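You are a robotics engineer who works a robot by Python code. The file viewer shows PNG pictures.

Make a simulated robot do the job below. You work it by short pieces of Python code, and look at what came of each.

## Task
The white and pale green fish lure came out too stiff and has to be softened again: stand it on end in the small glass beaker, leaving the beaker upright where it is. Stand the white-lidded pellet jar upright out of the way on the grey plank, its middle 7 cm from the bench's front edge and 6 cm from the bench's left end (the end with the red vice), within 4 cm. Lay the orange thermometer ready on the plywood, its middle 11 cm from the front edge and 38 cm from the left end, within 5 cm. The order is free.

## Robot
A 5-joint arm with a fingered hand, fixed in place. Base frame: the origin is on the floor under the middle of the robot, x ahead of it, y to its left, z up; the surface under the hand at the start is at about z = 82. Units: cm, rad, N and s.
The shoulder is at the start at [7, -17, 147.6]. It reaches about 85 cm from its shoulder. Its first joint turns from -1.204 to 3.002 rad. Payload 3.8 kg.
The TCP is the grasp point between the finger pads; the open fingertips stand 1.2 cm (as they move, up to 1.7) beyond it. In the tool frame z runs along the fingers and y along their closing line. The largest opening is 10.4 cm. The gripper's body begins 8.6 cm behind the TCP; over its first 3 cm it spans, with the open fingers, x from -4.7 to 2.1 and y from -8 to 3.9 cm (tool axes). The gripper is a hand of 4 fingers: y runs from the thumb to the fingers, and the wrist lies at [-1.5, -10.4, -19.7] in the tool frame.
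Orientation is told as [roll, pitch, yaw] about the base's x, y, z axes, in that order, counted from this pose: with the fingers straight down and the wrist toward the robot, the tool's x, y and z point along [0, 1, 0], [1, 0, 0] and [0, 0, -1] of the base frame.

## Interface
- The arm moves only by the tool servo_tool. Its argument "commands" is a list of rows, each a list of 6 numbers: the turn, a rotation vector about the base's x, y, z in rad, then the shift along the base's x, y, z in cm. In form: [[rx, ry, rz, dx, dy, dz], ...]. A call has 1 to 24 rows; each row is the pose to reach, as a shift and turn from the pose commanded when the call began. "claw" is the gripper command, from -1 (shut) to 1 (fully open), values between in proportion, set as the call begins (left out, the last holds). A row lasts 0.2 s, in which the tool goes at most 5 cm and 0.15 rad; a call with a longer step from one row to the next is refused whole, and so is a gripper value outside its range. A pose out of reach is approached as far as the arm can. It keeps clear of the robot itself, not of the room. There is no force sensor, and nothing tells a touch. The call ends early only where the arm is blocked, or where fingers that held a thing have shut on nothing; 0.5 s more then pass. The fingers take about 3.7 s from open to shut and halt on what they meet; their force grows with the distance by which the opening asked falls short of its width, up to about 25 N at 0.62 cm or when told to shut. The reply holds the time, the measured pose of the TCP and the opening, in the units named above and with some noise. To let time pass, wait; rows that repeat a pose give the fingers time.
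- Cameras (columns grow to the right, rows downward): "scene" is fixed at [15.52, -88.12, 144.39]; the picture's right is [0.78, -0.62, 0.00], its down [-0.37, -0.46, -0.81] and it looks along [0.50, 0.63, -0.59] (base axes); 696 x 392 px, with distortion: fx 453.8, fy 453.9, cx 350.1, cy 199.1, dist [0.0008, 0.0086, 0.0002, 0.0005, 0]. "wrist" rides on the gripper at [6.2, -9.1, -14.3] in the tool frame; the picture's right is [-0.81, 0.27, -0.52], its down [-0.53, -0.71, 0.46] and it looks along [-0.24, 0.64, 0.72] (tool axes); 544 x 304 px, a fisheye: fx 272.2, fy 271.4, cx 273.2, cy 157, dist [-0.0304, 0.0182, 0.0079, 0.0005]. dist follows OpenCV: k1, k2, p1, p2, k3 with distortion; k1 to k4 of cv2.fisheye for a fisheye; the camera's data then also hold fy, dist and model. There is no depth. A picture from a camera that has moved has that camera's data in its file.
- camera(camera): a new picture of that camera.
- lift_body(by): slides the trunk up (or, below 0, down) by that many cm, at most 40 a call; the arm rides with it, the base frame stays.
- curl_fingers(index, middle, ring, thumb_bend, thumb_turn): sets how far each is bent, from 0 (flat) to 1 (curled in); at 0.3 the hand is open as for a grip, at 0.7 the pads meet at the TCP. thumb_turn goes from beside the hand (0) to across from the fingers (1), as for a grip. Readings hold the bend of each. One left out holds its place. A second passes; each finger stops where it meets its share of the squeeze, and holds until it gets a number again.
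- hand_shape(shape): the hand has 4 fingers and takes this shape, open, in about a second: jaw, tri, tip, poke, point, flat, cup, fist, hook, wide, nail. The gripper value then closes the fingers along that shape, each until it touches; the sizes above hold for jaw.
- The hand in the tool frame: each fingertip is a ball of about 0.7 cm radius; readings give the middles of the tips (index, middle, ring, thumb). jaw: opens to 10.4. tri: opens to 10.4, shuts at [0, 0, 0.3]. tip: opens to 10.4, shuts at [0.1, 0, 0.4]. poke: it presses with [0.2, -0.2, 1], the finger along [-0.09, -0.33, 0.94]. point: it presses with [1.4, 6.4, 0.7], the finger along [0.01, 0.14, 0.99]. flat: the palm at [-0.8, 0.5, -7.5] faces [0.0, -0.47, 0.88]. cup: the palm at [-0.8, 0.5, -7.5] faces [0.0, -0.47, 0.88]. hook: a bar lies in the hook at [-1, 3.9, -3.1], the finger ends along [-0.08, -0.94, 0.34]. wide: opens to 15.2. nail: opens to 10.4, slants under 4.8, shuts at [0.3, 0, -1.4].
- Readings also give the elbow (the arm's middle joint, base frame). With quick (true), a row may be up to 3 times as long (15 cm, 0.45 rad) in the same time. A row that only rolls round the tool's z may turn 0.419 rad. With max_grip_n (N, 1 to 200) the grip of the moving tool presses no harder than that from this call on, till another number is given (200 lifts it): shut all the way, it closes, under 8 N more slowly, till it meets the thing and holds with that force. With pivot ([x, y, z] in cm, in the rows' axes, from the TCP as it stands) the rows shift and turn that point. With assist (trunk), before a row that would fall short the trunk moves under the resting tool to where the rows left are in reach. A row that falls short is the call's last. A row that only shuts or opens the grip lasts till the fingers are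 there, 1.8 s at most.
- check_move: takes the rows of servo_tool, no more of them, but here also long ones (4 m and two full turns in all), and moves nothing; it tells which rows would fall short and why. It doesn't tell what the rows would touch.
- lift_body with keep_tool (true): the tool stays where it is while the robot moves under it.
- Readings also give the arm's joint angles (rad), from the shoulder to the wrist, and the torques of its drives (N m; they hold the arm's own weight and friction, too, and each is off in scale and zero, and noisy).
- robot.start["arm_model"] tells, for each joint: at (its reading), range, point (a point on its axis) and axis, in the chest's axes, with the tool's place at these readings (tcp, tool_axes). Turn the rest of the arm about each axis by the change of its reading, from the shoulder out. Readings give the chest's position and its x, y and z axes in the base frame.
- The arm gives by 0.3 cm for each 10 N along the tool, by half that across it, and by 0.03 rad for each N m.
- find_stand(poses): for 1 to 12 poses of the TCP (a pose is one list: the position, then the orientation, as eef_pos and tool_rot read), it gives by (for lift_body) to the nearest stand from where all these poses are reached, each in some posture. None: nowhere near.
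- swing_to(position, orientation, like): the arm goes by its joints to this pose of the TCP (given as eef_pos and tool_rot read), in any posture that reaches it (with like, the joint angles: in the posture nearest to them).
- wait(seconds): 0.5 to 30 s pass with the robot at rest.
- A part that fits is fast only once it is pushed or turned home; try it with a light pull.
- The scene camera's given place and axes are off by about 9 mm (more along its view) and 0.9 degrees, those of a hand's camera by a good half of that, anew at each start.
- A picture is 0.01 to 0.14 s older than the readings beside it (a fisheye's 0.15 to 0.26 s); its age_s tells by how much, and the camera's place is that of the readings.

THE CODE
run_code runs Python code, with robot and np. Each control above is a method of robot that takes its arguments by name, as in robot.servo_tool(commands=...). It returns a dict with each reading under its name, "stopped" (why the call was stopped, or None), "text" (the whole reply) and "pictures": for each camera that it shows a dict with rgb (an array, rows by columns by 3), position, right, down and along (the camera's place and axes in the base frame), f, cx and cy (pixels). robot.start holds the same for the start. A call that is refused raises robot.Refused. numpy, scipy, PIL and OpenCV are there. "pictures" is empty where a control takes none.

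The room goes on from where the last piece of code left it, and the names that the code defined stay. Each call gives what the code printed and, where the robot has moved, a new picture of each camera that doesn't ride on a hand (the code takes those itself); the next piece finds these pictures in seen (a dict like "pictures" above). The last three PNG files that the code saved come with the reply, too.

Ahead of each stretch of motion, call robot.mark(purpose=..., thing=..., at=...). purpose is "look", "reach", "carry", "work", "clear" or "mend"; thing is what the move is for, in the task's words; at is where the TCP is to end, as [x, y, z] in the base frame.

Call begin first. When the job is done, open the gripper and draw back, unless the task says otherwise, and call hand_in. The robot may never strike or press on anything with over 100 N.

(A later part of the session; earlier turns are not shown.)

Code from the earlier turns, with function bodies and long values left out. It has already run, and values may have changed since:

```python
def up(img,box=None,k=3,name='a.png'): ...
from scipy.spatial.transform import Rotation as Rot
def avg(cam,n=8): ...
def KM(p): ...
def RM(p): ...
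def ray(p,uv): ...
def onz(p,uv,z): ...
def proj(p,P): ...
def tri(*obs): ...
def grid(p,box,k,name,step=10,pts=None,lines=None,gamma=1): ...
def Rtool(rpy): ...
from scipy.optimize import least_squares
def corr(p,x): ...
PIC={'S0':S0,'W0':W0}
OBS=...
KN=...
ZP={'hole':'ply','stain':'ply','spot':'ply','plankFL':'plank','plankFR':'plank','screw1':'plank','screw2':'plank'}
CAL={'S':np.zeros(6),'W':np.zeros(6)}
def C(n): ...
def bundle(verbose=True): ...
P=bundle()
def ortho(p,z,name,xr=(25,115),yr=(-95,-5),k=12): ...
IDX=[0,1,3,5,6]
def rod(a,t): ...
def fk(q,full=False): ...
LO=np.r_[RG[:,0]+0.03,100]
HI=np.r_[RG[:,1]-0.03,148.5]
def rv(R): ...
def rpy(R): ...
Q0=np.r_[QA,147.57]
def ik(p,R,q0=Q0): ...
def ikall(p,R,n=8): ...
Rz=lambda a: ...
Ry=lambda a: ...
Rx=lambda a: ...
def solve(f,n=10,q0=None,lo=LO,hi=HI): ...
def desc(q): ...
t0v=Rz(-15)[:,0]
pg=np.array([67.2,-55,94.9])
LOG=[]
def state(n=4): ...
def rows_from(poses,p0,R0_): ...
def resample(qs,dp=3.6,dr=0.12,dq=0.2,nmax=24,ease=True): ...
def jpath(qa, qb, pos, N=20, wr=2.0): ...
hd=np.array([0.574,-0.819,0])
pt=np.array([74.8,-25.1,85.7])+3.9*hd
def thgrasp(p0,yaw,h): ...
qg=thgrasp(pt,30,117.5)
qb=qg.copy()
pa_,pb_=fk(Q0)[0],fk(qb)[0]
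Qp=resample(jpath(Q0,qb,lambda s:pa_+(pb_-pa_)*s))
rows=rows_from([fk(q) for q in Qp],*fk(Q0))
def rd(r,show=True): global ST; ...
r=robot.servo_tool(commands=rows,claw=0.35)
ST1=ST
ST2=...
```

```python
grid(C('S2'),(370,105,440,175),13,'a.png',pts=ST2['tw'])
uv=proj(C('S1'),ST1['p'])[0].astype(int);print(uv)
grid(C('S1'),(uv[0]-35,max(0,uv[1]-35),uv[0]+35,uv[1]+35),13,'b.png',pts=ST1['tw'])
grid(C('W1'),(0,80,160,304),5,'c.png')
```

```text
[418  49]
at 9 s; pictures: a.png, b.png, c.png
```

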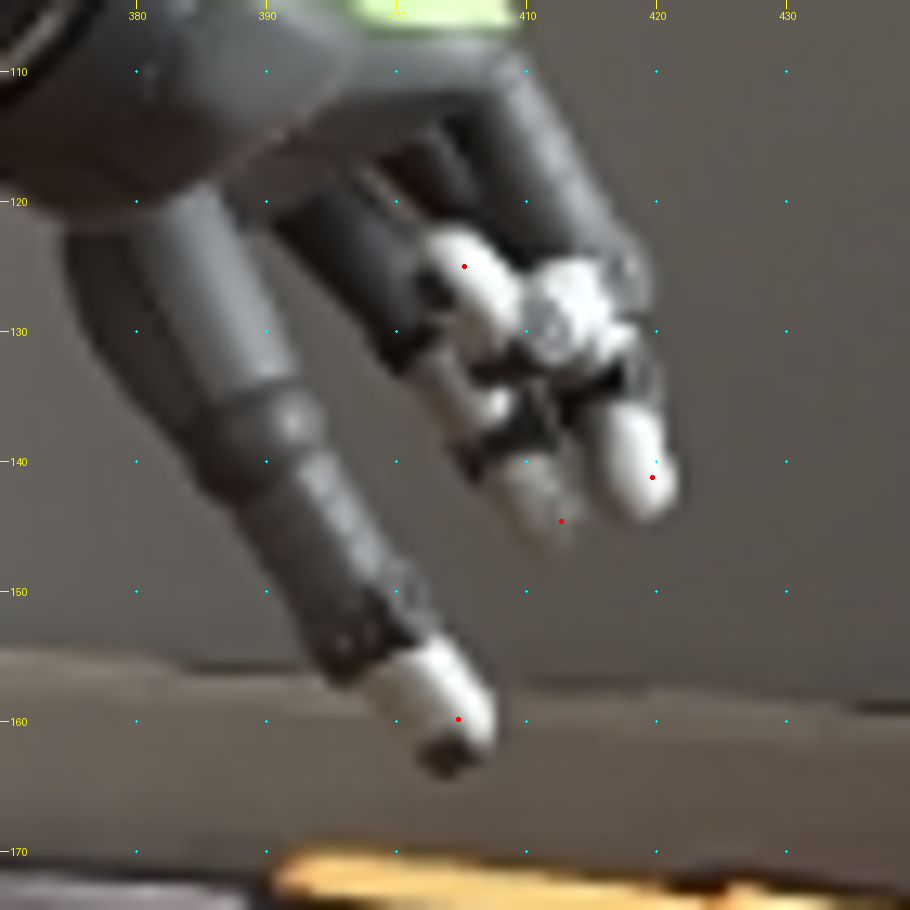

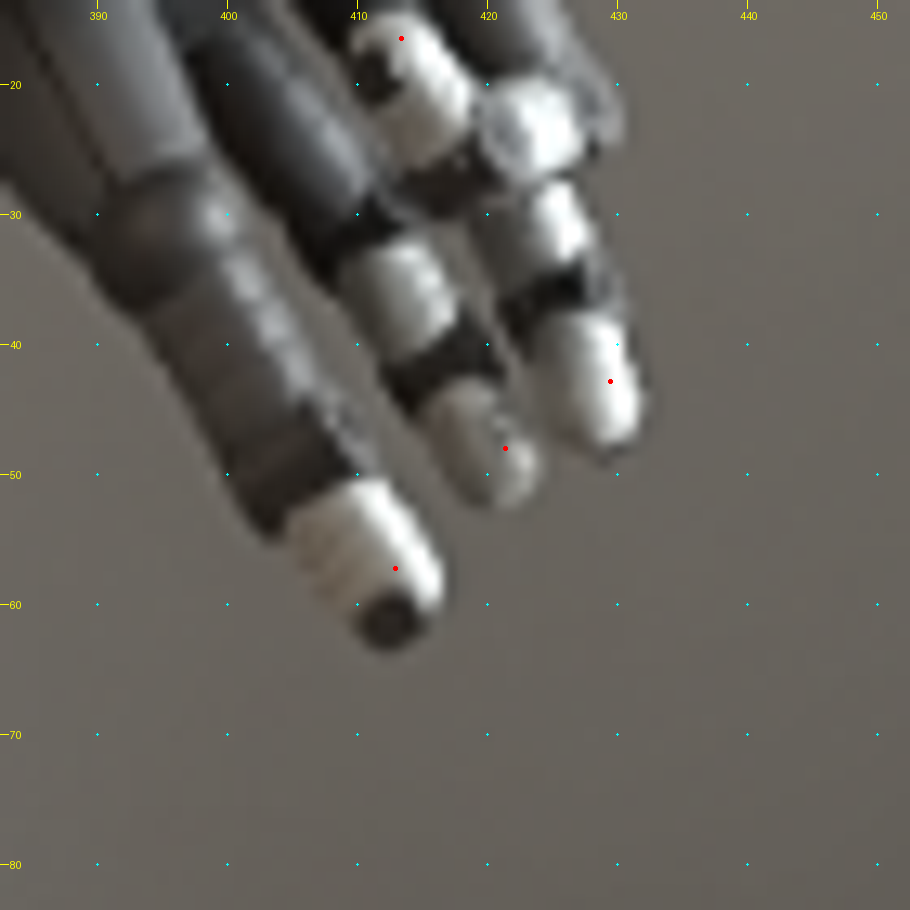

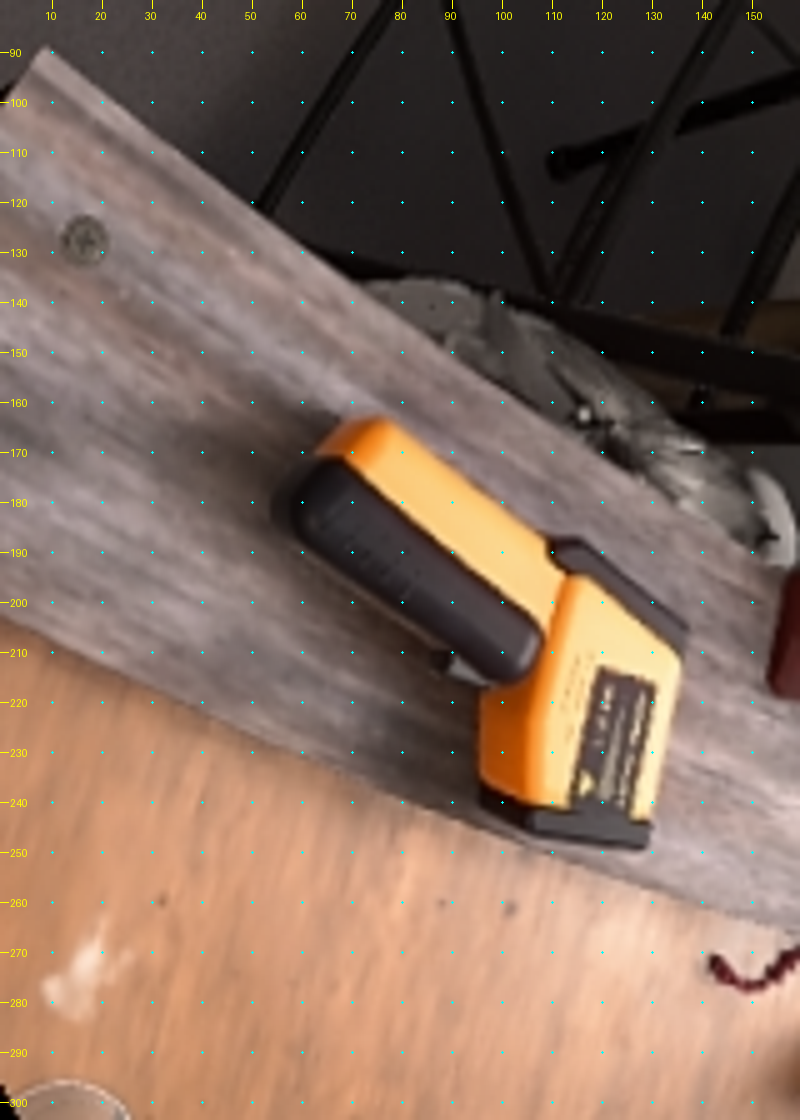

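```python
OBS+=[('W1','plankFL',(8.6,88.7),.6),('W1','screw1',(16.6,127.7),.6),('W2','plankFL',(53.7,17.7),.7),('W2','screw1',(62.5,92.1),.7),('W2','screw2',(13.4,182.8),.7),
('W1','label',(121.7,229),1.5),('W1','th_neck',(113.5,194.8),1),('W2','th_neck',(231.3,213),1.5),('W1','th_front_top_r',(129,249),1),('W1','th_handle_top',(75.7,163.5),1.5),('W2','th_handle_top',(180,164.5),2),
('W1','dot',(101.6,261.2),.7),('S0','dot',(444.7,221.7),.5),
('W1','roof',(465,89),1),('W2','roof',(481.5,91),1)][:-2]
ZP['dot']='ply'
KN+=[('S2',ST2['tw'][0],(412,144.3),1),('S2',ST2['tw'][1],(419,141.7),1),('S2',ST2['tw'][3],(404.2,160),1),('S1',ST1['tw'][0],(420.6,49),1),('S1',ST1['tw'][1],(428.6,44.4),1),('S1',ST1['tw'][3],(412,58.3),1),
('W2',ST2['tw'][0],(279.5,166),1.5),('W2',ST2['tw'][1],(298.5,178),1.5)]
P=bundle()
ortho(C('W1'),86.8,'a.png',(66,90),(-44,-18),36);ortho(C('W2'),86.8,'b.png',(66,90),(-44,-18),36)
print('trigger',tri((C('W1'),(89,213)),(C('W2'),(194.5,248.5)),(C('W0'),(227,130))), tri((C('W1'),(86.5,213)),(C('W2'),(184.5,245.5))))
```

```text
{'S': array([ 0.007,  0.011, -0.003, -0.757,  0.376, -0.828]), 'W': array([ 0.002, -0.002, -0.014, -0.131, -0.614,  0.383])} [82.128 83.758] 14.366263808908103
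beakerbot [ 59.67 -40.15  82.35]
beakertop [ 59.73 -40.1   88.83]
dot [ 76.61 -41.03  82.12]
hole [ 61.09 -25.58  82.15]
label [ 80.16 -35.54  87.5 ]
plankFL [ 69.71 -12.39  83.78]
plankFR [ 60.38 -21.44  83.73]
screw1 [ 69.91 -17.59  83.76]
screw2 [ 65.29 -22.12  83.76]
spot [ 62.63 -51.44  82.12]
stain [ 67.12 -45.01  82.13]
th_front_bot_l [ 76.38 -36.52  84.08]
th_front_top_r [ 79.96 -38.92  87.64]
th_handle_top [ 76.4  -24.42  86.95]
th_neck [ 80.77 -30.36  87.25]
[('W0', 'known', array([-0.2,  1.2])), ('W2', 'known', array([-0.7, -1.7])), ('W2', 'known', array([ 0.8, -1.5]))]
trigger (array([ 76.34, -31.61,  86.16]), array([0.08, 0.13, 0.06])) (array([ 76.63, -31.96,  84.42]), array([0., 0.]))
at 9 s; pictures: a.png, b.png
```

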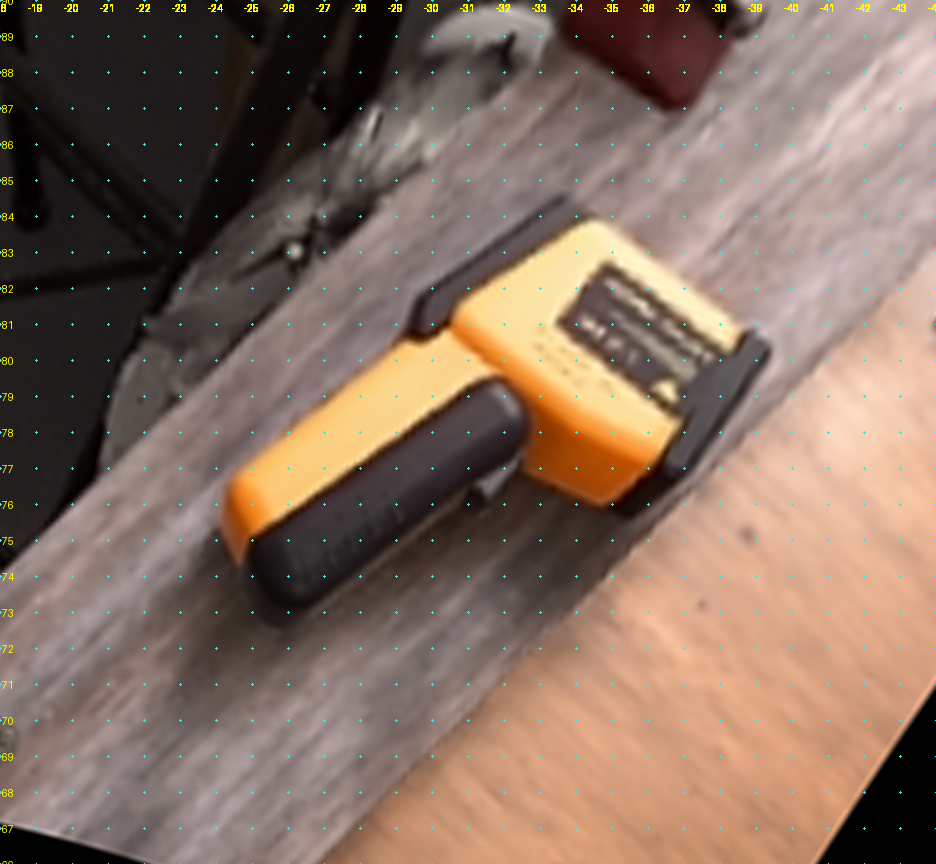

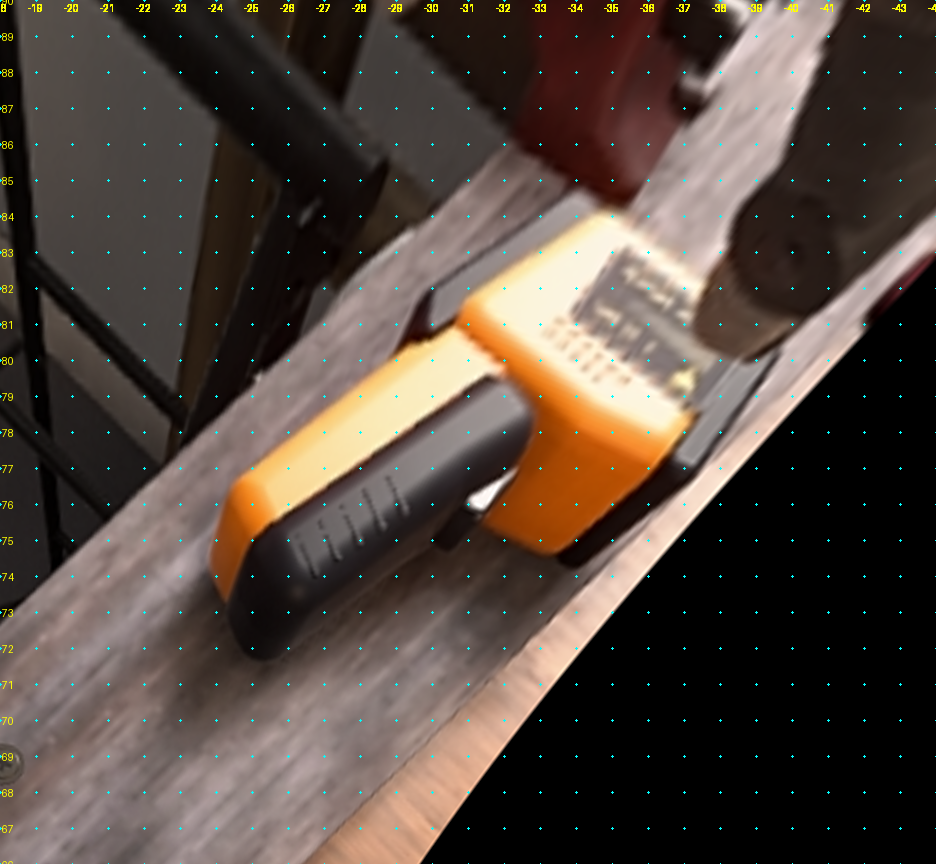

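```python
rd(robot.lift_body(by=-7.9))
rd(robot.servo_tool(commands=[[0]*6],claw=-1,max_grip_n=25))
STg=ST
PIC['W3']=avg('wrist');PIC['S3']=avg('scene')
grid(C('W3'),(0,0,544,304),2.5,'b.png',step=20,pts=ST['tw']);grid(C('S3'),(360,130,470,220),10,'a.png')
```

```text
stopped None t 10.6 p [ 77.23 -28.27  85.97] open 7.02 bend [0.43, 0.43, 0.95, 0.43, 0.99] tq [17.76  1.42 -0.66  5.4   0.    0.79  0.18]
   q[  0.91   0.13   0.89  -0.97  -0.83 117.71] p[ 77.2 -28.1  85.9] yaw 30 yel -3 xel -37 z[ 0.27 -0.54 -0.8 ] elbow[ 35. -21.  99.] fkerr [-0.04  0.12 -0.04] [-0.002  0.     0.002]
   tips [[0.94, 4.22, 0.43], [-0.95, 4.26, 0.4], [-2.45, -0.68, -5.56], [0.06, -4.32, 0.29]] 
   world [[80.6, -25.75, 84.87], [81.43, -27.0, 86.02], [76.19, -27.3, 91.92], [73.55, -30.54, 85.9]]
stopped None t 12.7 p [ 77.17 -28.19  85.72] open 3.57 bend [0.57, 0.56, 0.99, 0.55, 1.0] tq [18.49  1.11 -0.57  5.56  0.03  0.62  0.11]
   q[  0.91   0.13   0.89  -0.96  -0.83 117.72] p[ 77.1 -28.2  85.7] yaw 30 yel -3 xel -37 z[ 0.27 -0.54 -0.8 ] elbow[ 35. -21.  99.] fkerr [-0.03  0.04  0.02] [-0.001  0.     0.004]
   tips [[0.86, 2.38, 0.42], [-0.86, 2.66, 0.39], [-2.42, -0.68, -6.12], [0.03, -2.91, 0.27]] 
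   world [[78.98, -26.64, 84.76], [79.94, -27.66, 85.8], [75.99, -26.89, 92.1], [74.71, -29.76, 85.62]]
at 13 s; pictures: scene, b.png, a.png
```

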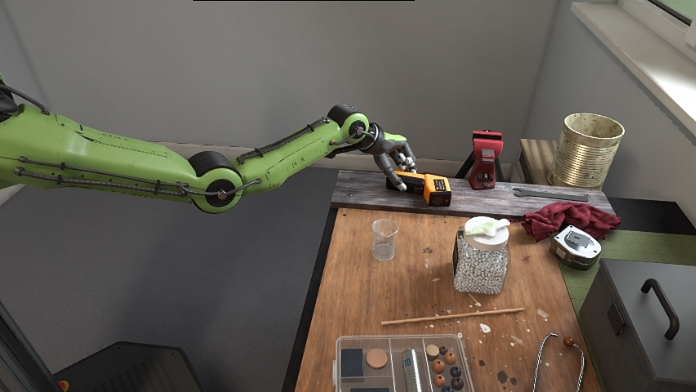

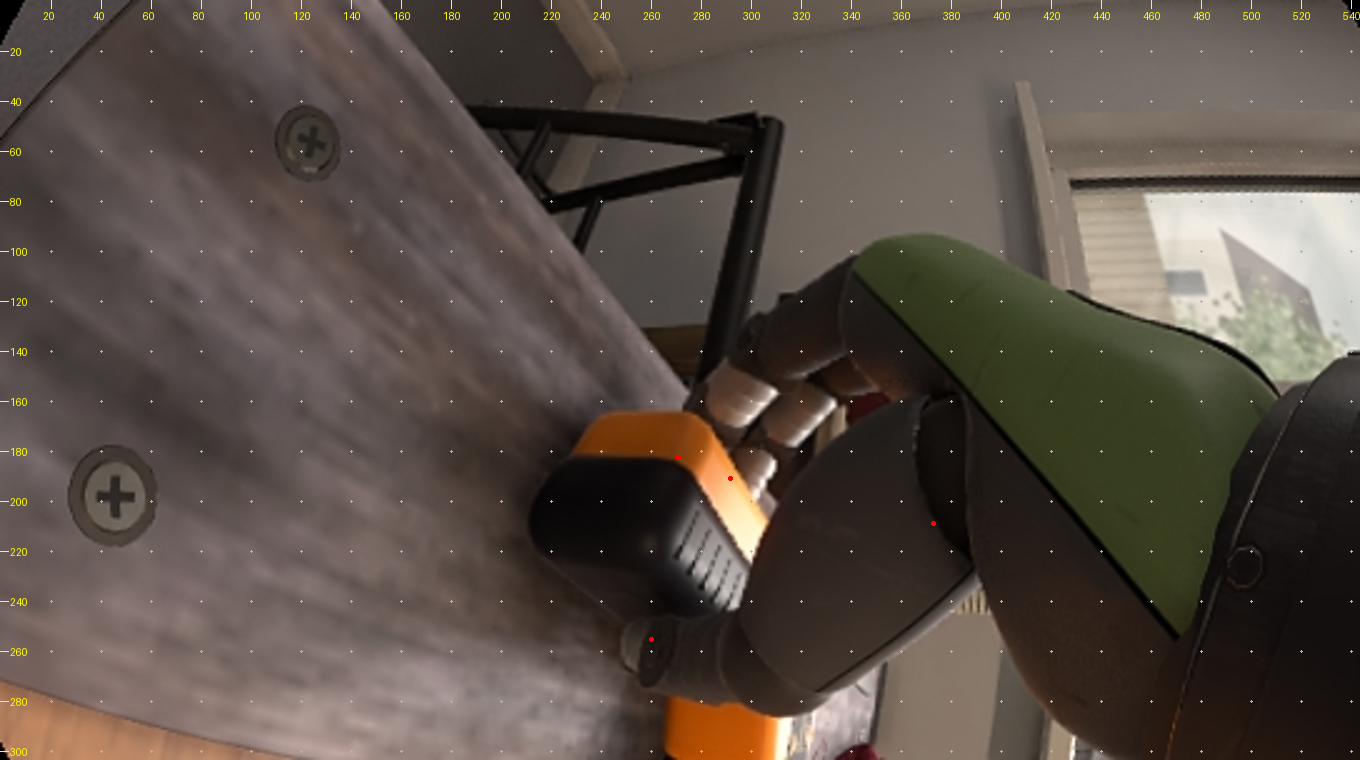

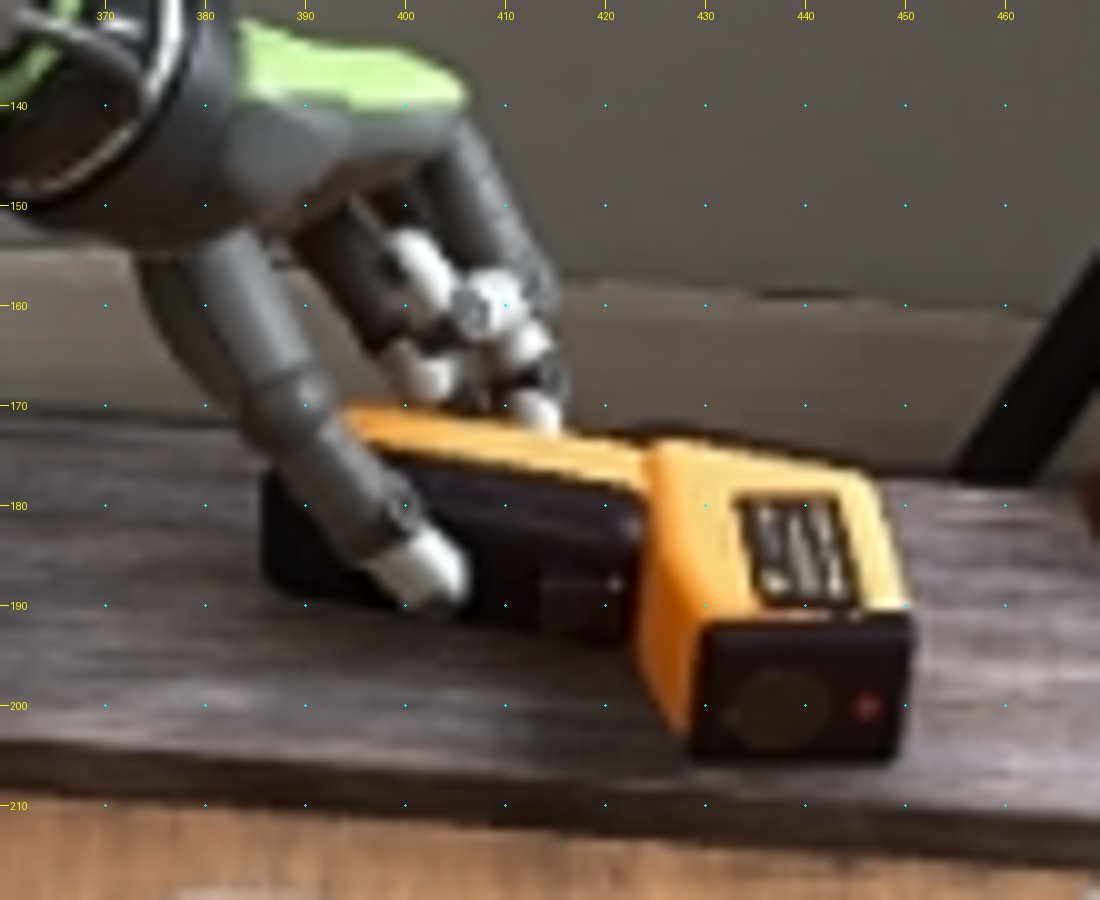

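```python
OBS+=[('W3','screw1',(123.3,56.6),1.2),('W3','screw2',(45,197.7),1.2)]
P=bundle(False);print(CAL,P['plankFL'],P['hole'],P['beakertop'])
S=C('S0')
O=P['plankFL'][:2]; f1=onz(S,(282,391),81.8)[:2]; eL=(f1-O)/np.linalg.norm(f1-O); eD=np.array([-eL[1],eL[0]]);print(O,eL,eD)
TT=O+38*eL+11*eD; TJ=O+6*eL+7*eD; print(TT,TJ)
dw=[onz(S,(381.5,323.5),82.5),onz(S,(524,309.5),82.5)];print(dw)
out=np.array([[76.6,-24.3],[72.9,-25.9],[76.3,-31.8],[76.4,-36.7],[80.1,-39.1],[84.4,-33.7],[81.6,-29.6]])
TH=np.array([[*o,z] for z in(83.75,87.6) for o in out]+[[78.0,-31.6,85.6]]); TH=(TH-STg['p'])@Rz(-3).T+STg['p']; THt=(TH-STg['p'])@STg['R']
q_now=STg['q']; Rg=fk(q_now)[1]; up_t=Rg.T@[0,0,1]
def f(q):
    p,R=fk(q); c=p+R@THt[-1]; return np.r_[10*(c[:2]-TT),10*(p[2]-84.1),57*(R@up_t-[0,0,1]),10*(q[5]-q_now[5])]
e,qP=solve(f,1,np.array([-.69,1.69,1.86,-.16,.64,117.7]))[0];print(e,desc(qP))
p,R=fk(qP);print((p+THt@R.T).round(1))
from scipy.interpolate import PchipInterpolator as PC
def curve(pts,ts=None):
    pts=np.array(pts,float)
    if ts is None: ts=np.r_[0,np.cumsum(np.linalg.norm(np.diff(pts,axis=0),axis=1))]
    ts=np.array(ts)/ts[-1]; return PC(ts,pts)
p0=fk(q_now)[0]
pos=curve([p0,p0+[-0.5,0,5],[70,-29.5,95],[58,-33,96],p+[0.3,2.5,9.5],p+[0,0,4],p])
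Qc=jpath(q_now,qP,pos,N=28)
def clr(q,T):
    p,R,js=fk(q,True); X=p+T@R.T
    d=np.maximum(np.linalg.norm(X[:,:2]-[59.7,-40.1],axis=1)-2.8,0); v=np.maximum(X[:,2]-89,0)
    return 'minz %.1f beaker %.1f'%(X[:,2].min(),np.hypot(d,v).min())
for q in Qc: print(desc(q),clr(q,THt),'tilt %.0f'%np.degrees(np.arccos(min(1,(fk(q)[1]@up_t)[2]))))
```

```text
{'S': array([ 0.007,  0.012, -0.002, -0.684,  0.363, -0.936]), 'W': array([ 0.002, -0.005, -0.011, -0.218, -0.62 ,  0.273])} [ 69.593 -12.473  83.837] [ 61.013 -25.675  82.213] [ 59.7   -40.175  88.869]
[ 69.593 -12.473] [-0.712 -0.702] [ 0.702 -0.712]
[ 50.27  -46.993] [ 70.239 -21.67 ]
[array([ 47.992, -53.089,  82.5  ]), array([ 69.149, -66.057,  82.5  ])]
1.742637060188169e-13 q[ -0.71   1.75   1.81  -0.01   0.61 117.72] p[ 48.1 -44.2  84.1] yaw 57 yel -3 xel -37 z[ 0.48 -0.35 -0.8 ] elbow[ 13. -50. 120.]
[[ 46.  -40.9  82.1]
 [ 43.3 -43.9  82.1]
 [ 48.8 -47.9  82.1]
 [ 50.9 -52.3  82.1]
 [ 55.3 -52.9  82.1]
 [ 57.  -46.2  82.1]
 [ 52.7 -43.7  82.1]
 [ 46.  -40.9  86. ]
 [ 43.3 -43.9  86. ]
 [ 48.8 -47.9  86. ]
 [ 50.9 -52.3  86. ]
 [ 55.3 -52.9  86. ]
 [ 57.  -46.2  86. ]
 [ 52.7 -43.7  86. ]
 [ 50.3 -47.   84. ]]
q[  0.91   0.13   0.89  -0.96  -0.83 117.72] p[ 77.1 -28.2  85.7] yaw 30 yel -3 xel -37 z[ 0.27 -0.54 -0.8 ] elbow[ 35. -21.  99.] minz 83.8 beaker 13.8 tilt 0
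q[  0.85   0.13   1.03  -0.95  -0.79 117.72] p[ 77.2 -28.2  87.7] yaw 29 yel 2 xel -39 z[ 0.33 -0.53 -0.78] elbow[ 34. -21.  98.] minz 85.3 beaker 13.5 tilt 6
q[  0.79   0.14   1.15  -0.92  -0.75 117.72] p[ 77.  -28.2  89.4] yaw 29 yel 8 xel -41 z[ 0.4  -0.53 -0.75] elbow[ 33. -22.  96.] minz 86.8 beaker 13.2 tilt 11
q[  0.73   0.15   1.25  -0.87  -0.7  117.72] p[ 76.6 -28.1  90.9] yaw 28 yel 13 xel -42 z[ 0.47 -0.52 -0.71] elbow[ 32. -22.  95.] minz 87.9 beaker 12.8 tilt 17
q[  0.67   0.16   1.36  -0.81  -0.66 117.72] p[ 75.7 -28.3  92.1] yaw 28 yel 19 xel -42 z[ 0.53 -0.51 -0.67] elbow[ 30. -22.  93.] minz 88.9 beaker 12.1 tilt 23
q[  0.59   0.18   1.47  -0.76  -0.61 117.72] p[ 74.3 -28.6  93.2] yaw 29 yel 24 xel -42 z[ 0.59 -0.51 -0.62] elbow[ 28. -23.  92.] minz 89.8 beaker 11.0 tilt 28
q[  0.51   0.21   1.57  -0.69  -0.55 117.72] p[ 72.6 -28.9  94.2] yaw 30 yel 29 xel -42 z[ 0.65 -0.5  -0.57] elbow[ 26. -24.  90.] minz 90.5 beaker 9.8 tilt 34
q[  0.43   0.25   1.65  -0.62  -0.49 117.72] p[ 70.8 -29.3  94.8] yaw 31 yel 33 xel -41 z[ 0.7  -0.49 -0.53] elbow[ 23. -25.  89.] minz 91.0 beaker 8.5 tilt 38
q[  0.36   0.29   1.71  -0.54  -0.42 117.72] p[ 69.2 -29.7  95.1] yaw 33 yel 37 xel -39 z[ 0.74 -0.47 -0.48] elbow[ 21. -27.  88.] minz 91.2 beaker 7.5 tilt 43
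q[  0.29   0.33   1.76  -0.45  -0.35 117.72] p[ 67.5 -30.1  95.4] yaw 36 yel 41 xel -38 z[ 0.79 -0.44 -0.44] elbow[ 19. -28.  88.] minz 91.4 beaker 6.6 tilt 47
q[  0.22   0.39   1.8   -0.35  -0.26 117.72] p[ 65.8 -30.5  95.6] yaw 39 yel 44 xel -37 z[ 0.83 -0.4  -0.4 ] elbow[ 17. -30.  88.] minz 91.5 beaker 5.9 tilt 50
q[  0.15   0.46   1.83  -0.25  -0.18 117.72] p[ 64.  -30.9  95.7] yaw 44 yel 47 xel -36 z[ 0.86 -0.35 -0.36] elbow[ 14. -32.  88.] minz 91.7 beaker 5.0 tilt 53
q[  0.08   0.54   1.84  -0.15  -0.08 117.72] p[ 62.3 -31.4  95.8] yaw 49 yel 48 xel -36 z[ 0.9  -0.3  -0.33] elbow[ 12. -35.  89.] minz 91.8 beaker 4.3 tilt 55
q[  0.02   0.64   1.85  -0.04   0.02 117.72] p[ 60.6 -32.   95.9] yaw 55 yel 49 xel -36 z[ 0.92 -0.23 -0.31] elbow[ 10. -37.  91.] minz 91.8 beaker 3.9 tilt 56
q[ -0.04   0.75   1.84   0.08   0.12 117.72] p[ 59.  -32.6  96. ] yaw 61 yel 48 xel -36 z[ 0.94 -0.14 -0.3 ] elbow[  9. -40.  93.] minz 91.8 beaker 3.8 tilt 56
q[ -0.1    0.87   1.82   0.2    0.22 117.72] p[ 57.4 -33.3  96. ] yaw 66 yel 47 xel -37 z[ 0.95 -0.06 -0.31] elbow[  8. -43.  96.] minz 91.8 beaker 3.9 tilt 55
q[ -0.15   1.     1.78   0.33   0.32 117.72] p[ 55.9 -34.2  95.9] yaw 71 yel 45 xel -38 z[ 0.94  0.03 -0.35] elbow[  7. -45.  99.] minz 91.7 beaker 3.8 tilt 52
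q[ -0.2    1.12   1.73   0.47   0.4  117.72] p[ 54.3 -35.3  95.7] yaw 75 yel 42 xel -39 z[ 0.91  0.12 -0.4 ] elbow[  7. -48. 103.] minz 91.6 beaker 3.5 tilt 49
q[ -0.25   1.23   1.67   0.6    0.47 117.72] p[ 52.8 -36.6  95.4] yaw 77 yel 39 xel -39 z[ 0.87  0.19 -0.46] elbow[  7. -49. 106.] minz 91.5 beaker 3.1 tilt 45
q[ -0.3    1.33   1.61   0.71   0.53 117.72] p[ 51.3 -37.9  95.1] yaw 79 yel 36 xel -38 z[ 0.82  0.23 -0.52] elbow[  7. -50. 109.] minz 91.4 beaker 2.6 tilt 41
q[ -0.35   1.41   1.56   0.8    0.57 117.72] p[ 50.  -39.2  94.7] yaw 80 yel 34 xel -36 z[ 0.77  0.26 -0.59] elbow[  8. -50. 112.] minz 90.8 beaker 3.1 tilt 37
q[ -0.39   1.47   1.52   0.85   0.6  117.72] p[ 49.1 -40.5  94.2] yaw 80 yel 31 xel -34 z[ 0.72  0.26 -0.64] elbow[  8. -51. 114.] minz 90.1 beaker 3.0 tilt 34
q[ -0.44   1.53   1.5    0.87   0.62 117.72] p[ 48.5 -41.5  93.7] yaw 79 yel 28 xel -33 z[ 0.68  0.24 -0.69] elbow[  9. -51. 115.] minz 89.4 beaker 3.2 tilt 31
q[ -0.48   1.58   1.49   0.85   0.64 117.72] p[ 48.4 -42.5  92.8] yaw 77 yel 25 xel -32 z[ 0.64  0.2  -0.74] elbow[ 10. -51. 117.] minz 88.5 beaker 3.3 tilt 27
q[ -0.53   1.62   1.5    0.78   0.64 117.72] p[ 48.3 -43.4  91.2] yaw 74 yel 20 xel -31 z[ 0.61  0.13 -0.78] elbow[ 10. -51. 118.] minz 87.0 beaker 1.2 tilt 23
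q[ -0.58   1.66   1.53   0.67   0.64 117.72] p[ 48.3 -44.   89.3] yaw 71 yel 16 xel -31 z[ 0.58  0.04 -0.82] elbow[ 11. -51. 119.] minz 85.2 beaker 1.1 tilt 19
q[ -0.63   1.69   1.59   0.5    0.63 117.72] p[ 48.5 -44.2  87.3] yaw 67 yel 10 xel -31 z[ 0.55 -0.07 -0.83] elbow[ 12. -51. 119.] minz 83.7 beaker 1.8 tilt 14
q[ -0.67   1.72   1.69   0.26   0.63 117.72] p[ 48.6 -44.2  85.5] yaw 63 yel 4 xel -34 z[ 0.52 -0.2  -0.83] elbow[ 12. -51. 120.] minz 82.6 beaker 2.6 tilt 7
q[ -0.71   1.75   1.81  -0.01   0.61 117.72] p[ 48.1 -44.2  84.1] yaw 57 yel -3 xel -37 z[ 0.48 -0.35 -0.8 ] elbow[ 13. -50. 120.] minz 82.1 beaker 3.9 tilt 0
at 13 s; pictures: none, as the robot has not moved
```

```python
c0=Rg@THt[-1]
for dy in(8,14,20):
    p=np.r_[TT,0]-Rz(dy)@c0; p[2]=84.1
    qP,e=ik(p,Rz(dy)@Rg,np.array([-.69,1.75,1.9,-.3,.74,117]));print(dy,e,desc(qP))
    X=p+THt@(Rz(dy)@Rg).T; n=np.array([0.522,0.853]);print(((X[:7,:2]-dw[0][:2])@n).round(1))
dy=16
p=np.r_[TT+[0,0.3],0]-Rz(dy)@c0; p[2]=84.1
qP,e=ik(p,Rz(dy)@Rg,np.array([-.69,1.75,1.9,-.3,.74,117])); pP=p
qa=q_now.copy();qa[5]+=9;qb=qP.copy();qb[5]=qa[5]
pa_,pb_=fk(qa)[0],fk(qb)[0]
Qc=resample(jpath(qa,qb,curve([pa_,(pa_+pb_)/2+[-2,3,0],pb_]),N=24))
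for q in Qc: print(desc(q),clr(q,THt),'tilt %.0f'%np.degrees(np.arccos(min(1,(fk(q)[1]@up_t)[2]))))
```

```text
8 3.6230712748823524e-14 q[ -0.74   1.91   1.97  -0.42   1.   115.41] p[ 49.1 -43.7  84.1] yaw 38 yel -3 xel -37 z[ 0.34 -0.49 -0.8 ] elbow[ 17. -49. 122.]
[11.4  7.9  5.2  1.3  1.6  8.5 10.1]
14 3.617855872422628e-12 q[ -0.72   1.83   1.93  -0.3    0.85 116.19] p[ 48.8 -43.8  84.1] yaw 44 yel -3 xel -37 z[ 0.39 -0.46 -0.8 ] elbow[ 15. -50. 121.]
[10.8  7.1  5.1  1.6  2.3  9.2 10.3]
20 9.197069309234662e-13 q[ -0.71   1.78   1.88  -0.17   0.73 116.99] p[ 48.5 -44.   84.1] yaw 50 yel -3 xel -37 z[ 0.43 -0.41 -0.8 ] elbow[ 14. -50. 120.]
[10.2  6.3  5.   1.8  3.   9.8 10.4]
q[  0.87   0.13   0.95  -0.98  -0.81 126.72] p[ 76.5 -28.2  94.7] yaw 30 yel -2 xel -37 z[ 0.28 -0.54 -0.8 ] elbow[ 35. -21. 107.] minz 92.7 beaker 13.7 tilt 1
q[  0.79   0.14   1.09  -1.    -0.79 126.72] p[ 75.2 -28.4  94.7] yaw 29 yel -0 xel -38 z[ 0.3  -0.54 -0.79] elbow[ 33. -22. 105.] minz 92.5 beaker 12.4 tilt 3
q[  0.67   0.16   1.28  -1.01  -0.75 126.72] p[ 72.9 -28.8  94.7] yaw 28 yel 3 xel -40 z[ 0.34 -0.54 -0.77] elbow[ 30. -22. 102.] minz 92.3 beaker 10.1 tilt 6
q[  0.54   0.19   1.47  -0.98  -0.7  126.72] p[ 70.  -29.4  94.7] yaw 27 yel 7 xel -42 z[ 0.39 -0.55 -0.74] elbow[ 27. -23. 100.] minz 91.9 beaker 7.5 tilt 11
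q[  0.39   0.24   1.64  -0.91  -0.62 126.72] p[ 66.8 -30.5  94.6] yaw 27 yel 13 xel -43 z[ 0.46 -0.56 -0.69] elbow[ 22. -25.  97.] minz 91.6 beaker 4.7 tilt 17
q[  0.24   0.31   1.77  -0.81  -0.52 126.72] p[ 63.6 -31.7  94.6] yaw 28 yel 18 xel -44 z[ 0.52 -0.55 -0.65] elbow[ 18. -27.  96.] minz 91.3 beaker 3.2 tilt 23
q[  0.11   0.41   1.86  -0.68  -0.39 126.72] p[ 60.4 -33.1  94.6] yaw 30 yel 22 xel -45 z[ 0.59 -0.54 -0.61] elbow[ 13. -30.  96.] minz 91.0 beaker 3.0 tilt 28
q[ -0.03   0.54   1.91  -0.55  -0.24 126.72] p[ 57.5 -34.9  94.6] yaw 33 yel 25 xel -44 z[ 0.64 -0.5  -0.58] elbow[  9. -35.  98.] minz 90.9 beaker 3.0 tilt 31
q[ -0.16   0.73   1.93  -0.42  -0.05 126.72] p[ 54.9 -36.9  94.5] yaw 37 yel 26 xel -44 z[ 0.68 -0.45 -0.57] elbow[  6. -40. 101.] minz 90.8 beaker 3.5 tilt 32
q[ -0.26   0.92   1.93  -0.31   0.13 126.72] p[ 52.9 -38.8  94.5] yaw 40 yel 25 xel -43 z[ 0.69 -0.39 -0.6 ] elbow[  4. -44. 106.] minz 90.9 beaker 4.9 tilt 30
q[ -0.36   1.11   1.93  -0.25   0.3  126.72] p[ 51.3 -40.3  94.6] yaw 43 yel 21 xel -42 z[ 0.67 -0.35 -0.65] elbow[  4. -47. 111.] minz 91.3 beaker 5.6 tilt 25
q[ -0.45   1.3    1.93  -0.22   0.45 126.72] p[ 50.  -41.4  94.8] yaw 44 yel 16 xel -40 z[ 0.62 -0.34 -0.71] elbow[  6. -50. 117.] minz 91.8 beaker 5.7 tilt 20
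q[ -0.54   1.47   1.93  -0.23   0.57 126.72] p[ 49.2 -42.4  94.9] yaw 45 yel 10 xel -39 z[ 0.55 -0.36 -0.75] elbow[  8. -51. 122.] minz 92.2 beaker 5.8 tilt 13
q[ -0.62   1.64   1.93  -0.24   0.69 126.72] p[ 48.8 -43.2  94.7] yaw 46 yel 4 xel -38 z[ 0.48 -0.39 -0.78] elbow[ 11. -51. 127.] minz 92.4 beaker 5.9 tilt 7
q[ -0.68   1.76   1.92  -0.26   0.77 126.72] p[ 48.7 -43.5  94.6] yaw 46 yel -1 xel -37 z[ 0.43 -0.43 -0.8 ] elbow[ 13. -50. 130.] minz 92.5 beaker 5.9 tilt 2
q[ -0.71   1.82   1.92  -0.27   0.81 126.72] p[ 48.7 -43.6  94.5] yaw 46 yel -3 xel -37 z[ 0.4  -0.44 -0.8 ] elbow[ 15. -50. 131.] minz 92.5 beaker 5.8 tilt 0
at 13 s; pictures: none, as the robot has not moved
```

```python
robot.mark(purpose='carry',thing='orange thermometer',at=[float(v) for v in pP])
rd(robot.lift_body(by=10))
PIC['W4']=avg('wrist');PIC['S4']=avg('scene')
def thl(st): 
    X=st['p']+THt@st['R'].T; return [X[[0,1,2,3,4,5,6,0]],X[[7,8,9,10,11,12,13,7]]]
grid(C('W4'),(0,0,544,304),2.5,'b.png',step=20,pts=ST['tw']);grid(C('S4'),(360,90,470,180),10,'a.png',lines=thl(ST))
```

```text
stopped None t 14.5 p [ 77.12 -28.17  95.64] open 3.47 bend [0.57, 0.56, 1.0, 0.55, 1.0] tq [19.95  0.99 -0.55  7.11  0.01  0.88  0.06]
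   q[  0.91   0.13   0.89  -0.97  -0.82 127.68] p[ 77.1 -28.1  95.7] yaw 30 yel -3 xel -36 z[ 0.26 -0.53 -0.8 ] elbow[ 35. -21. 109.] fkerr [-0.01  0.03  0.1 ] [ 0.001 -0.004 -0.001]
   tips [[0.89, 2.38, 0.35], [-0.86, 2.66, 0.39], [-2.46, -0.43, -6.6], [0.03, -2.91, 0.27]] 
   world [[78.88, -26.56, 94.7], [79.89, -27.63, 95.7], [76.09, -26.53, 102.42], [74.66, -29.75, 95.56]]
at 14 s; pictures: scene, b.png, a.png
```

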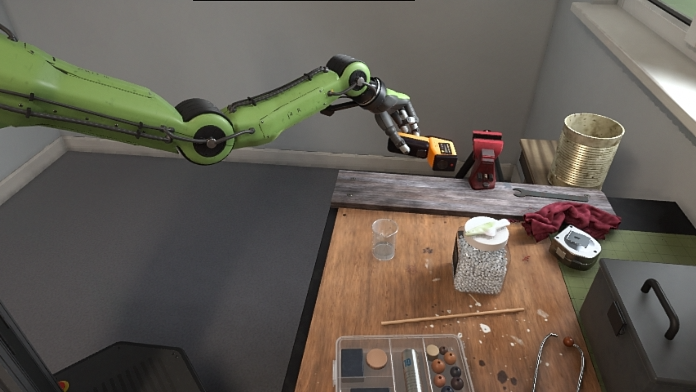

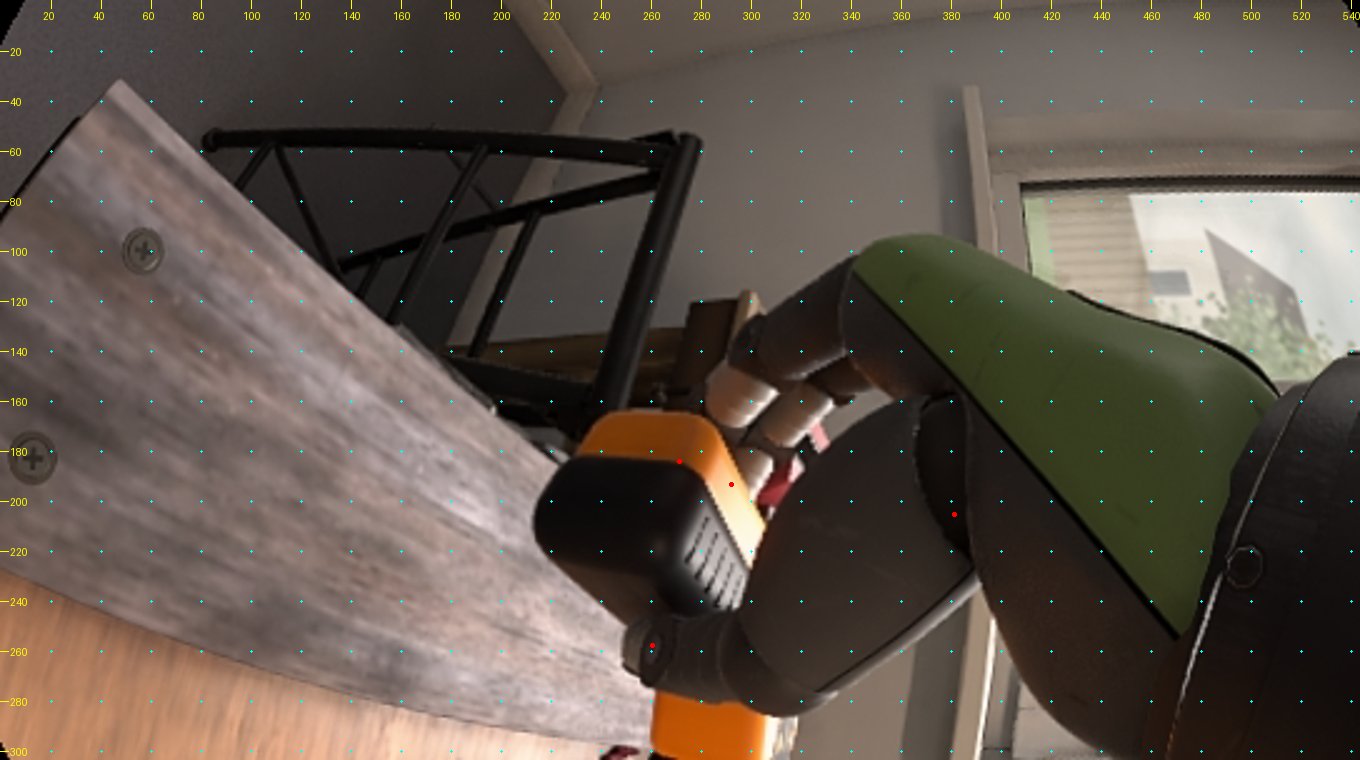

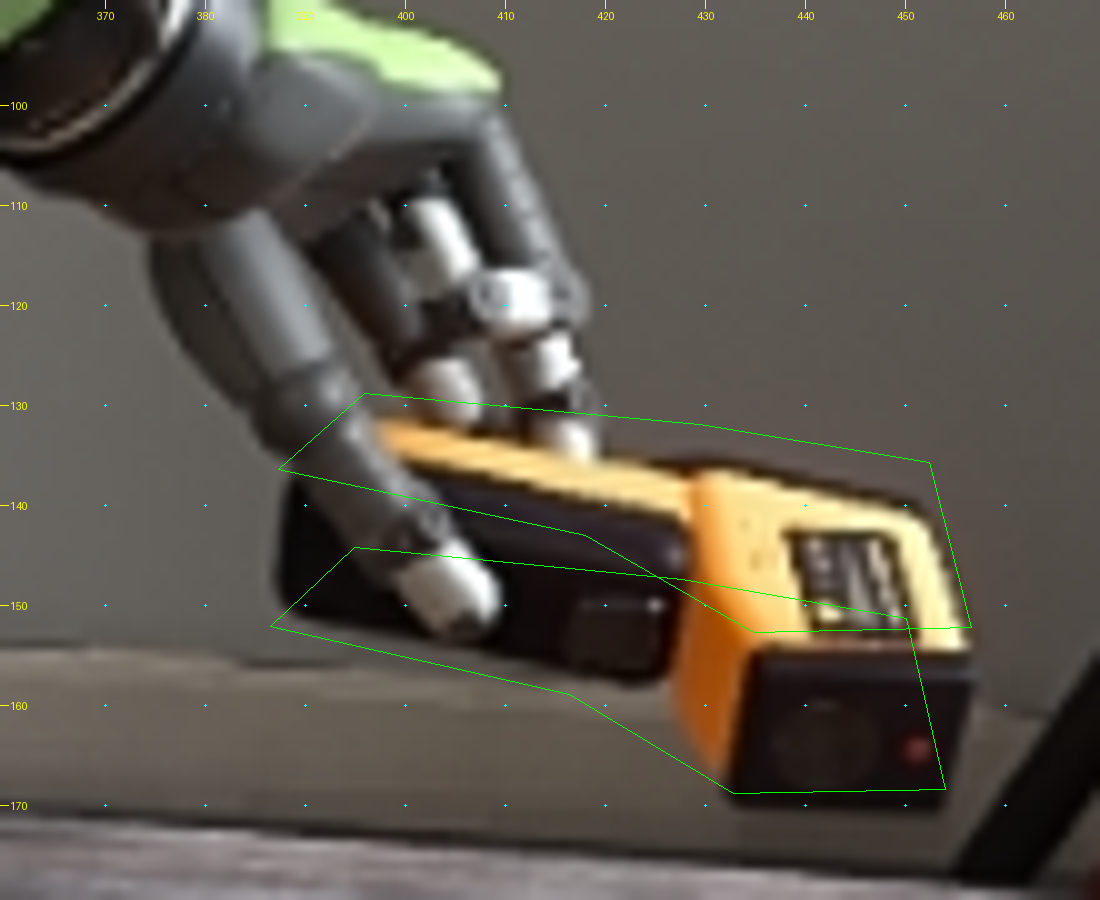

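```python
def go(Q,check=True,**kw):
    rows=rows_from([fk(q) for q in Q],*fk(ST['q']))
    if check:
        t=robot.check_move(commands=rows)['text']
        if not t.startswith('every row'): print('CHECK:',t); return None
    r=robot.servo_tool(commands=rows,**kw); rd(r); print('  aim',desc(Q[-1]))
    if r['stopped']: print(r['text'])
    return r
qa=ST['q'];qb=qP.copy();qb[5]=qa[5]
pa_,pb_=fk(qa)[0],fk(qb)[0]
Qc=resample(jpath(qa,qb,curve([pa_,(pa_+pb_)/2+[-2,3,0],pb_]),N=24),dp=3,dq=0.16);print(len(Qc))
go(Qc)
PIC['W5']=avg('wrist');PIC['S5']=avg('scene');ST5=ST
grid(C('W5'),(0,0,544,304),2.5,'b.png',step=20,pts=list(P.values()));grid(C('S5'),(260,150,460,330),5,'a.png',lines=thl(ST))
```

```text
19
stopped None t 19.3 p [ 48.72 -43.6   95.44] open 3.46 bend [0.57, 0.56, 1.0, 0.55, 1.0] tq [ 8.47 10.28 -0.83 -0.7   0.01 -0.15  0.14]
   q[ -0.72   1.82   1.92  -0.27   0.82 127.72] p[ 48.7 -43.6  95.4] yaw 46 yel -3 xel -37 z[ 0.4  -0.44 -0.8 ] elbow[ 15. -50. 132.] fkerr [-0.04 -0.01  0.01] [-0.002  0.001  0.002]
   tips [[0.88, 2.39, 0.4], [-0.86, 2.66, 0.39], [-2.46, -0.43, -6.6], [0.03, -2.91, 0.27]] 
   world [[50.01, -41.59, 94.48], [51.24, -42.32, 95.51], [47.23, -42.31, 102.22], [46.79, -45.79, 95.35]]
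  aim q[ -0.71   1.82   1.92  -0.27   0.81 127.68] p[ 48.7 -43.6  95.4] yaw 46 yel -3 xel -37 z[ 0.4  -0.44 -0.8 ] elbow[ 15. -50. 132.]
at 19 s; pictures: scene, b.png, a.png
```

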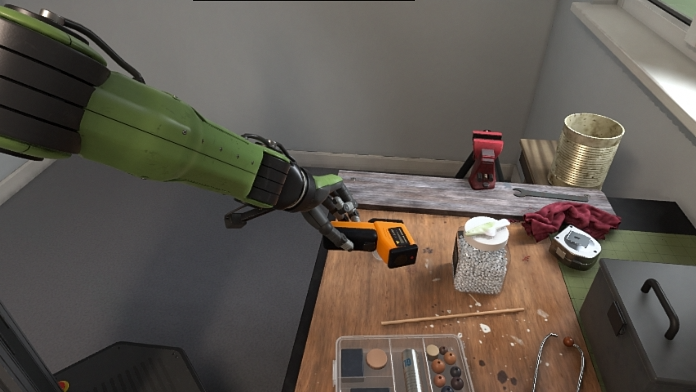

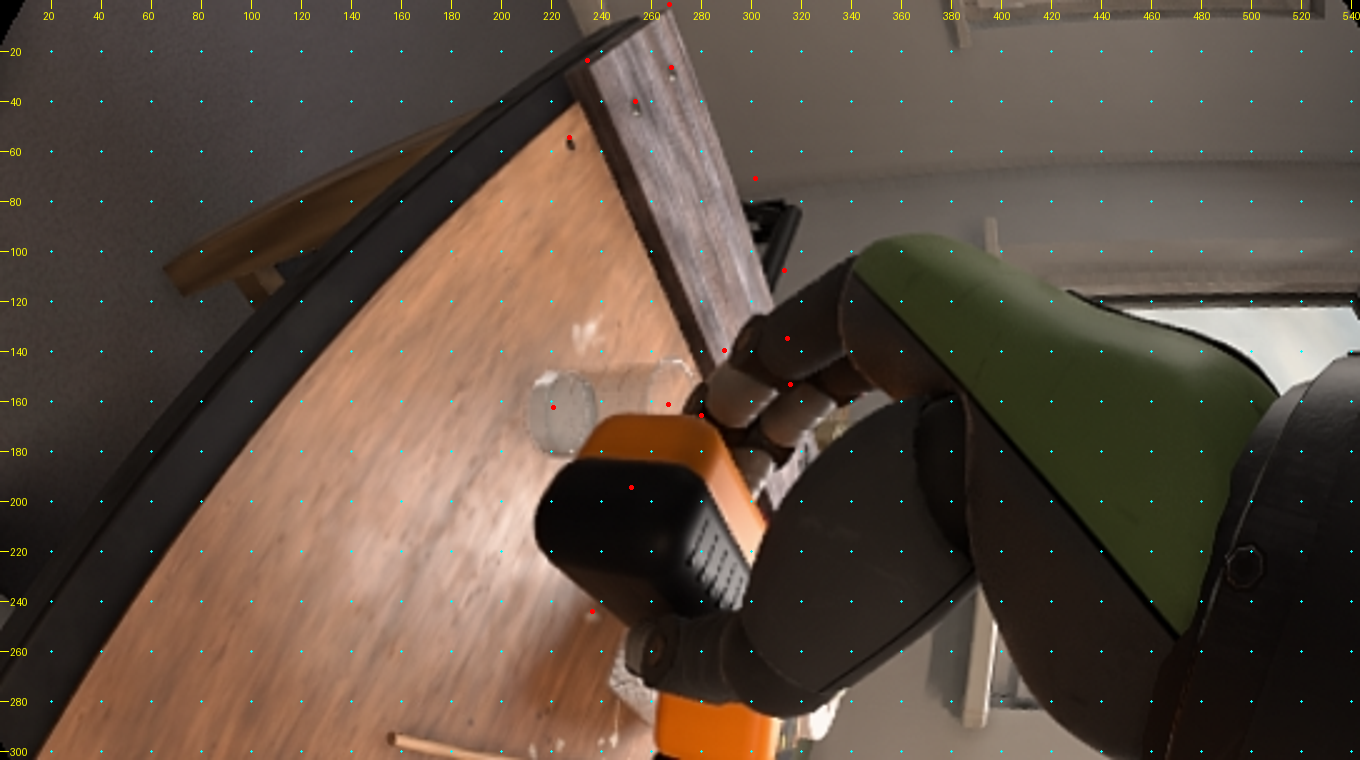

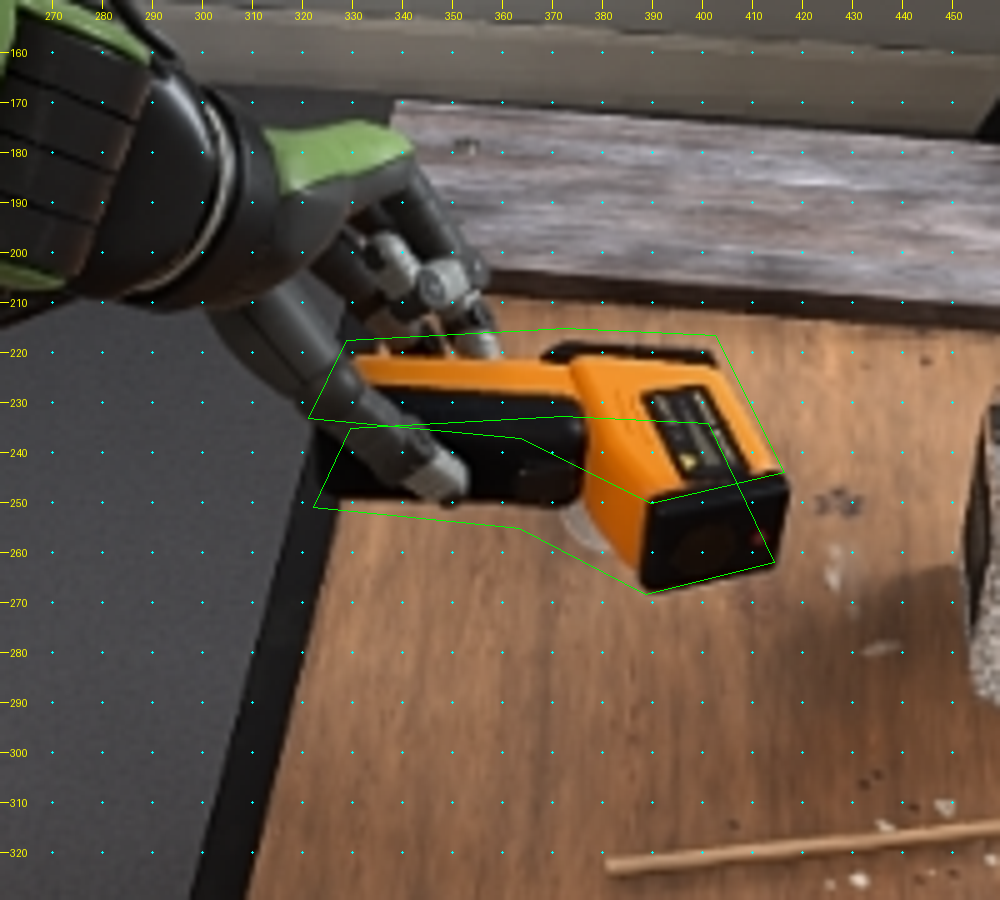

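```python
OBS+=[('W5','hole',(227.8,56.8),.6),('W5','screw1',(268.3,28.7),.7),('W5','screw2',(253.8,42.4),.7),('W5','plankFR',(235,25.6),.8),('W5','spot',(236.5,245.5),1),
('W5','dowel',(156,294.8),.8),('S0','dowel',(381.2,323.2),.6),('W4','screw1',(56.6,99.3),.8),('W4','screw2',(12.6,182.6),.8),('W4','plankFL',(47.6,30.9),.8)]
P=bundle()
grid(C('W5'),(190,0,330,200),5,'a.png',pts=list(P.values()))
```

```text
{'S': array([ 0.009,  0.007,  0.003, -0.926,  0.188, -0.844]), 'W': array([-0.003, -0.007, -0.007, -0.211, -0.535,  0.462])} [82.182 83.698] 31.795637582985457
beakerbot [ 59.89 -40.34  82.38]
beakertop [ 59.92 -40.24  88.86]
dot [ 76.88 -41.19  82.18]
dowel [ 48.13 -53.15  82.56]
hole [ 61.23 -25.84  82.19]
label [ 80.39 -35.63  87.56]
plankFL [ 69.78 -12.59  83.72]
plankFR [ 60.53 -21.65  83.68]
screw1 [ 70.05 -17.78  83.69]
screw2 [ 65.45 -22.33  83.71]
spot [ 62.9  -51.64  82.18]
stain [ 67.38 -45.17  82.18]
th_front_bot_l [ 76.64 -36.63  84.11]
th_front_top_r [ 80.2  -39.02  87.74]
th_handle_top [ 76.57 -24.52  86.88]
th_neck [ 80.99 -30.46  87.23]
[('W2', 'screw1', array([1.5, 0.7])), ('W2', 'screw2', array([1.5, 0.4])), ('W3', 'screw1', array([ 0.2, -1.8])), ('W3', 'screw2', array([-0.2, -1.8])), ('W4', 'screw2', array([-1.7,  0.7])), ('W4', 'plankFL', array([-1.5, -0.4])), ('W0', 'known', array([-0.6,  1.2])), ('W0', 'known', array([-0.5,  1.9])), ('W2', 'known', array([-1. , -1.4]))]
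at 19 s; pictures: a.png
```

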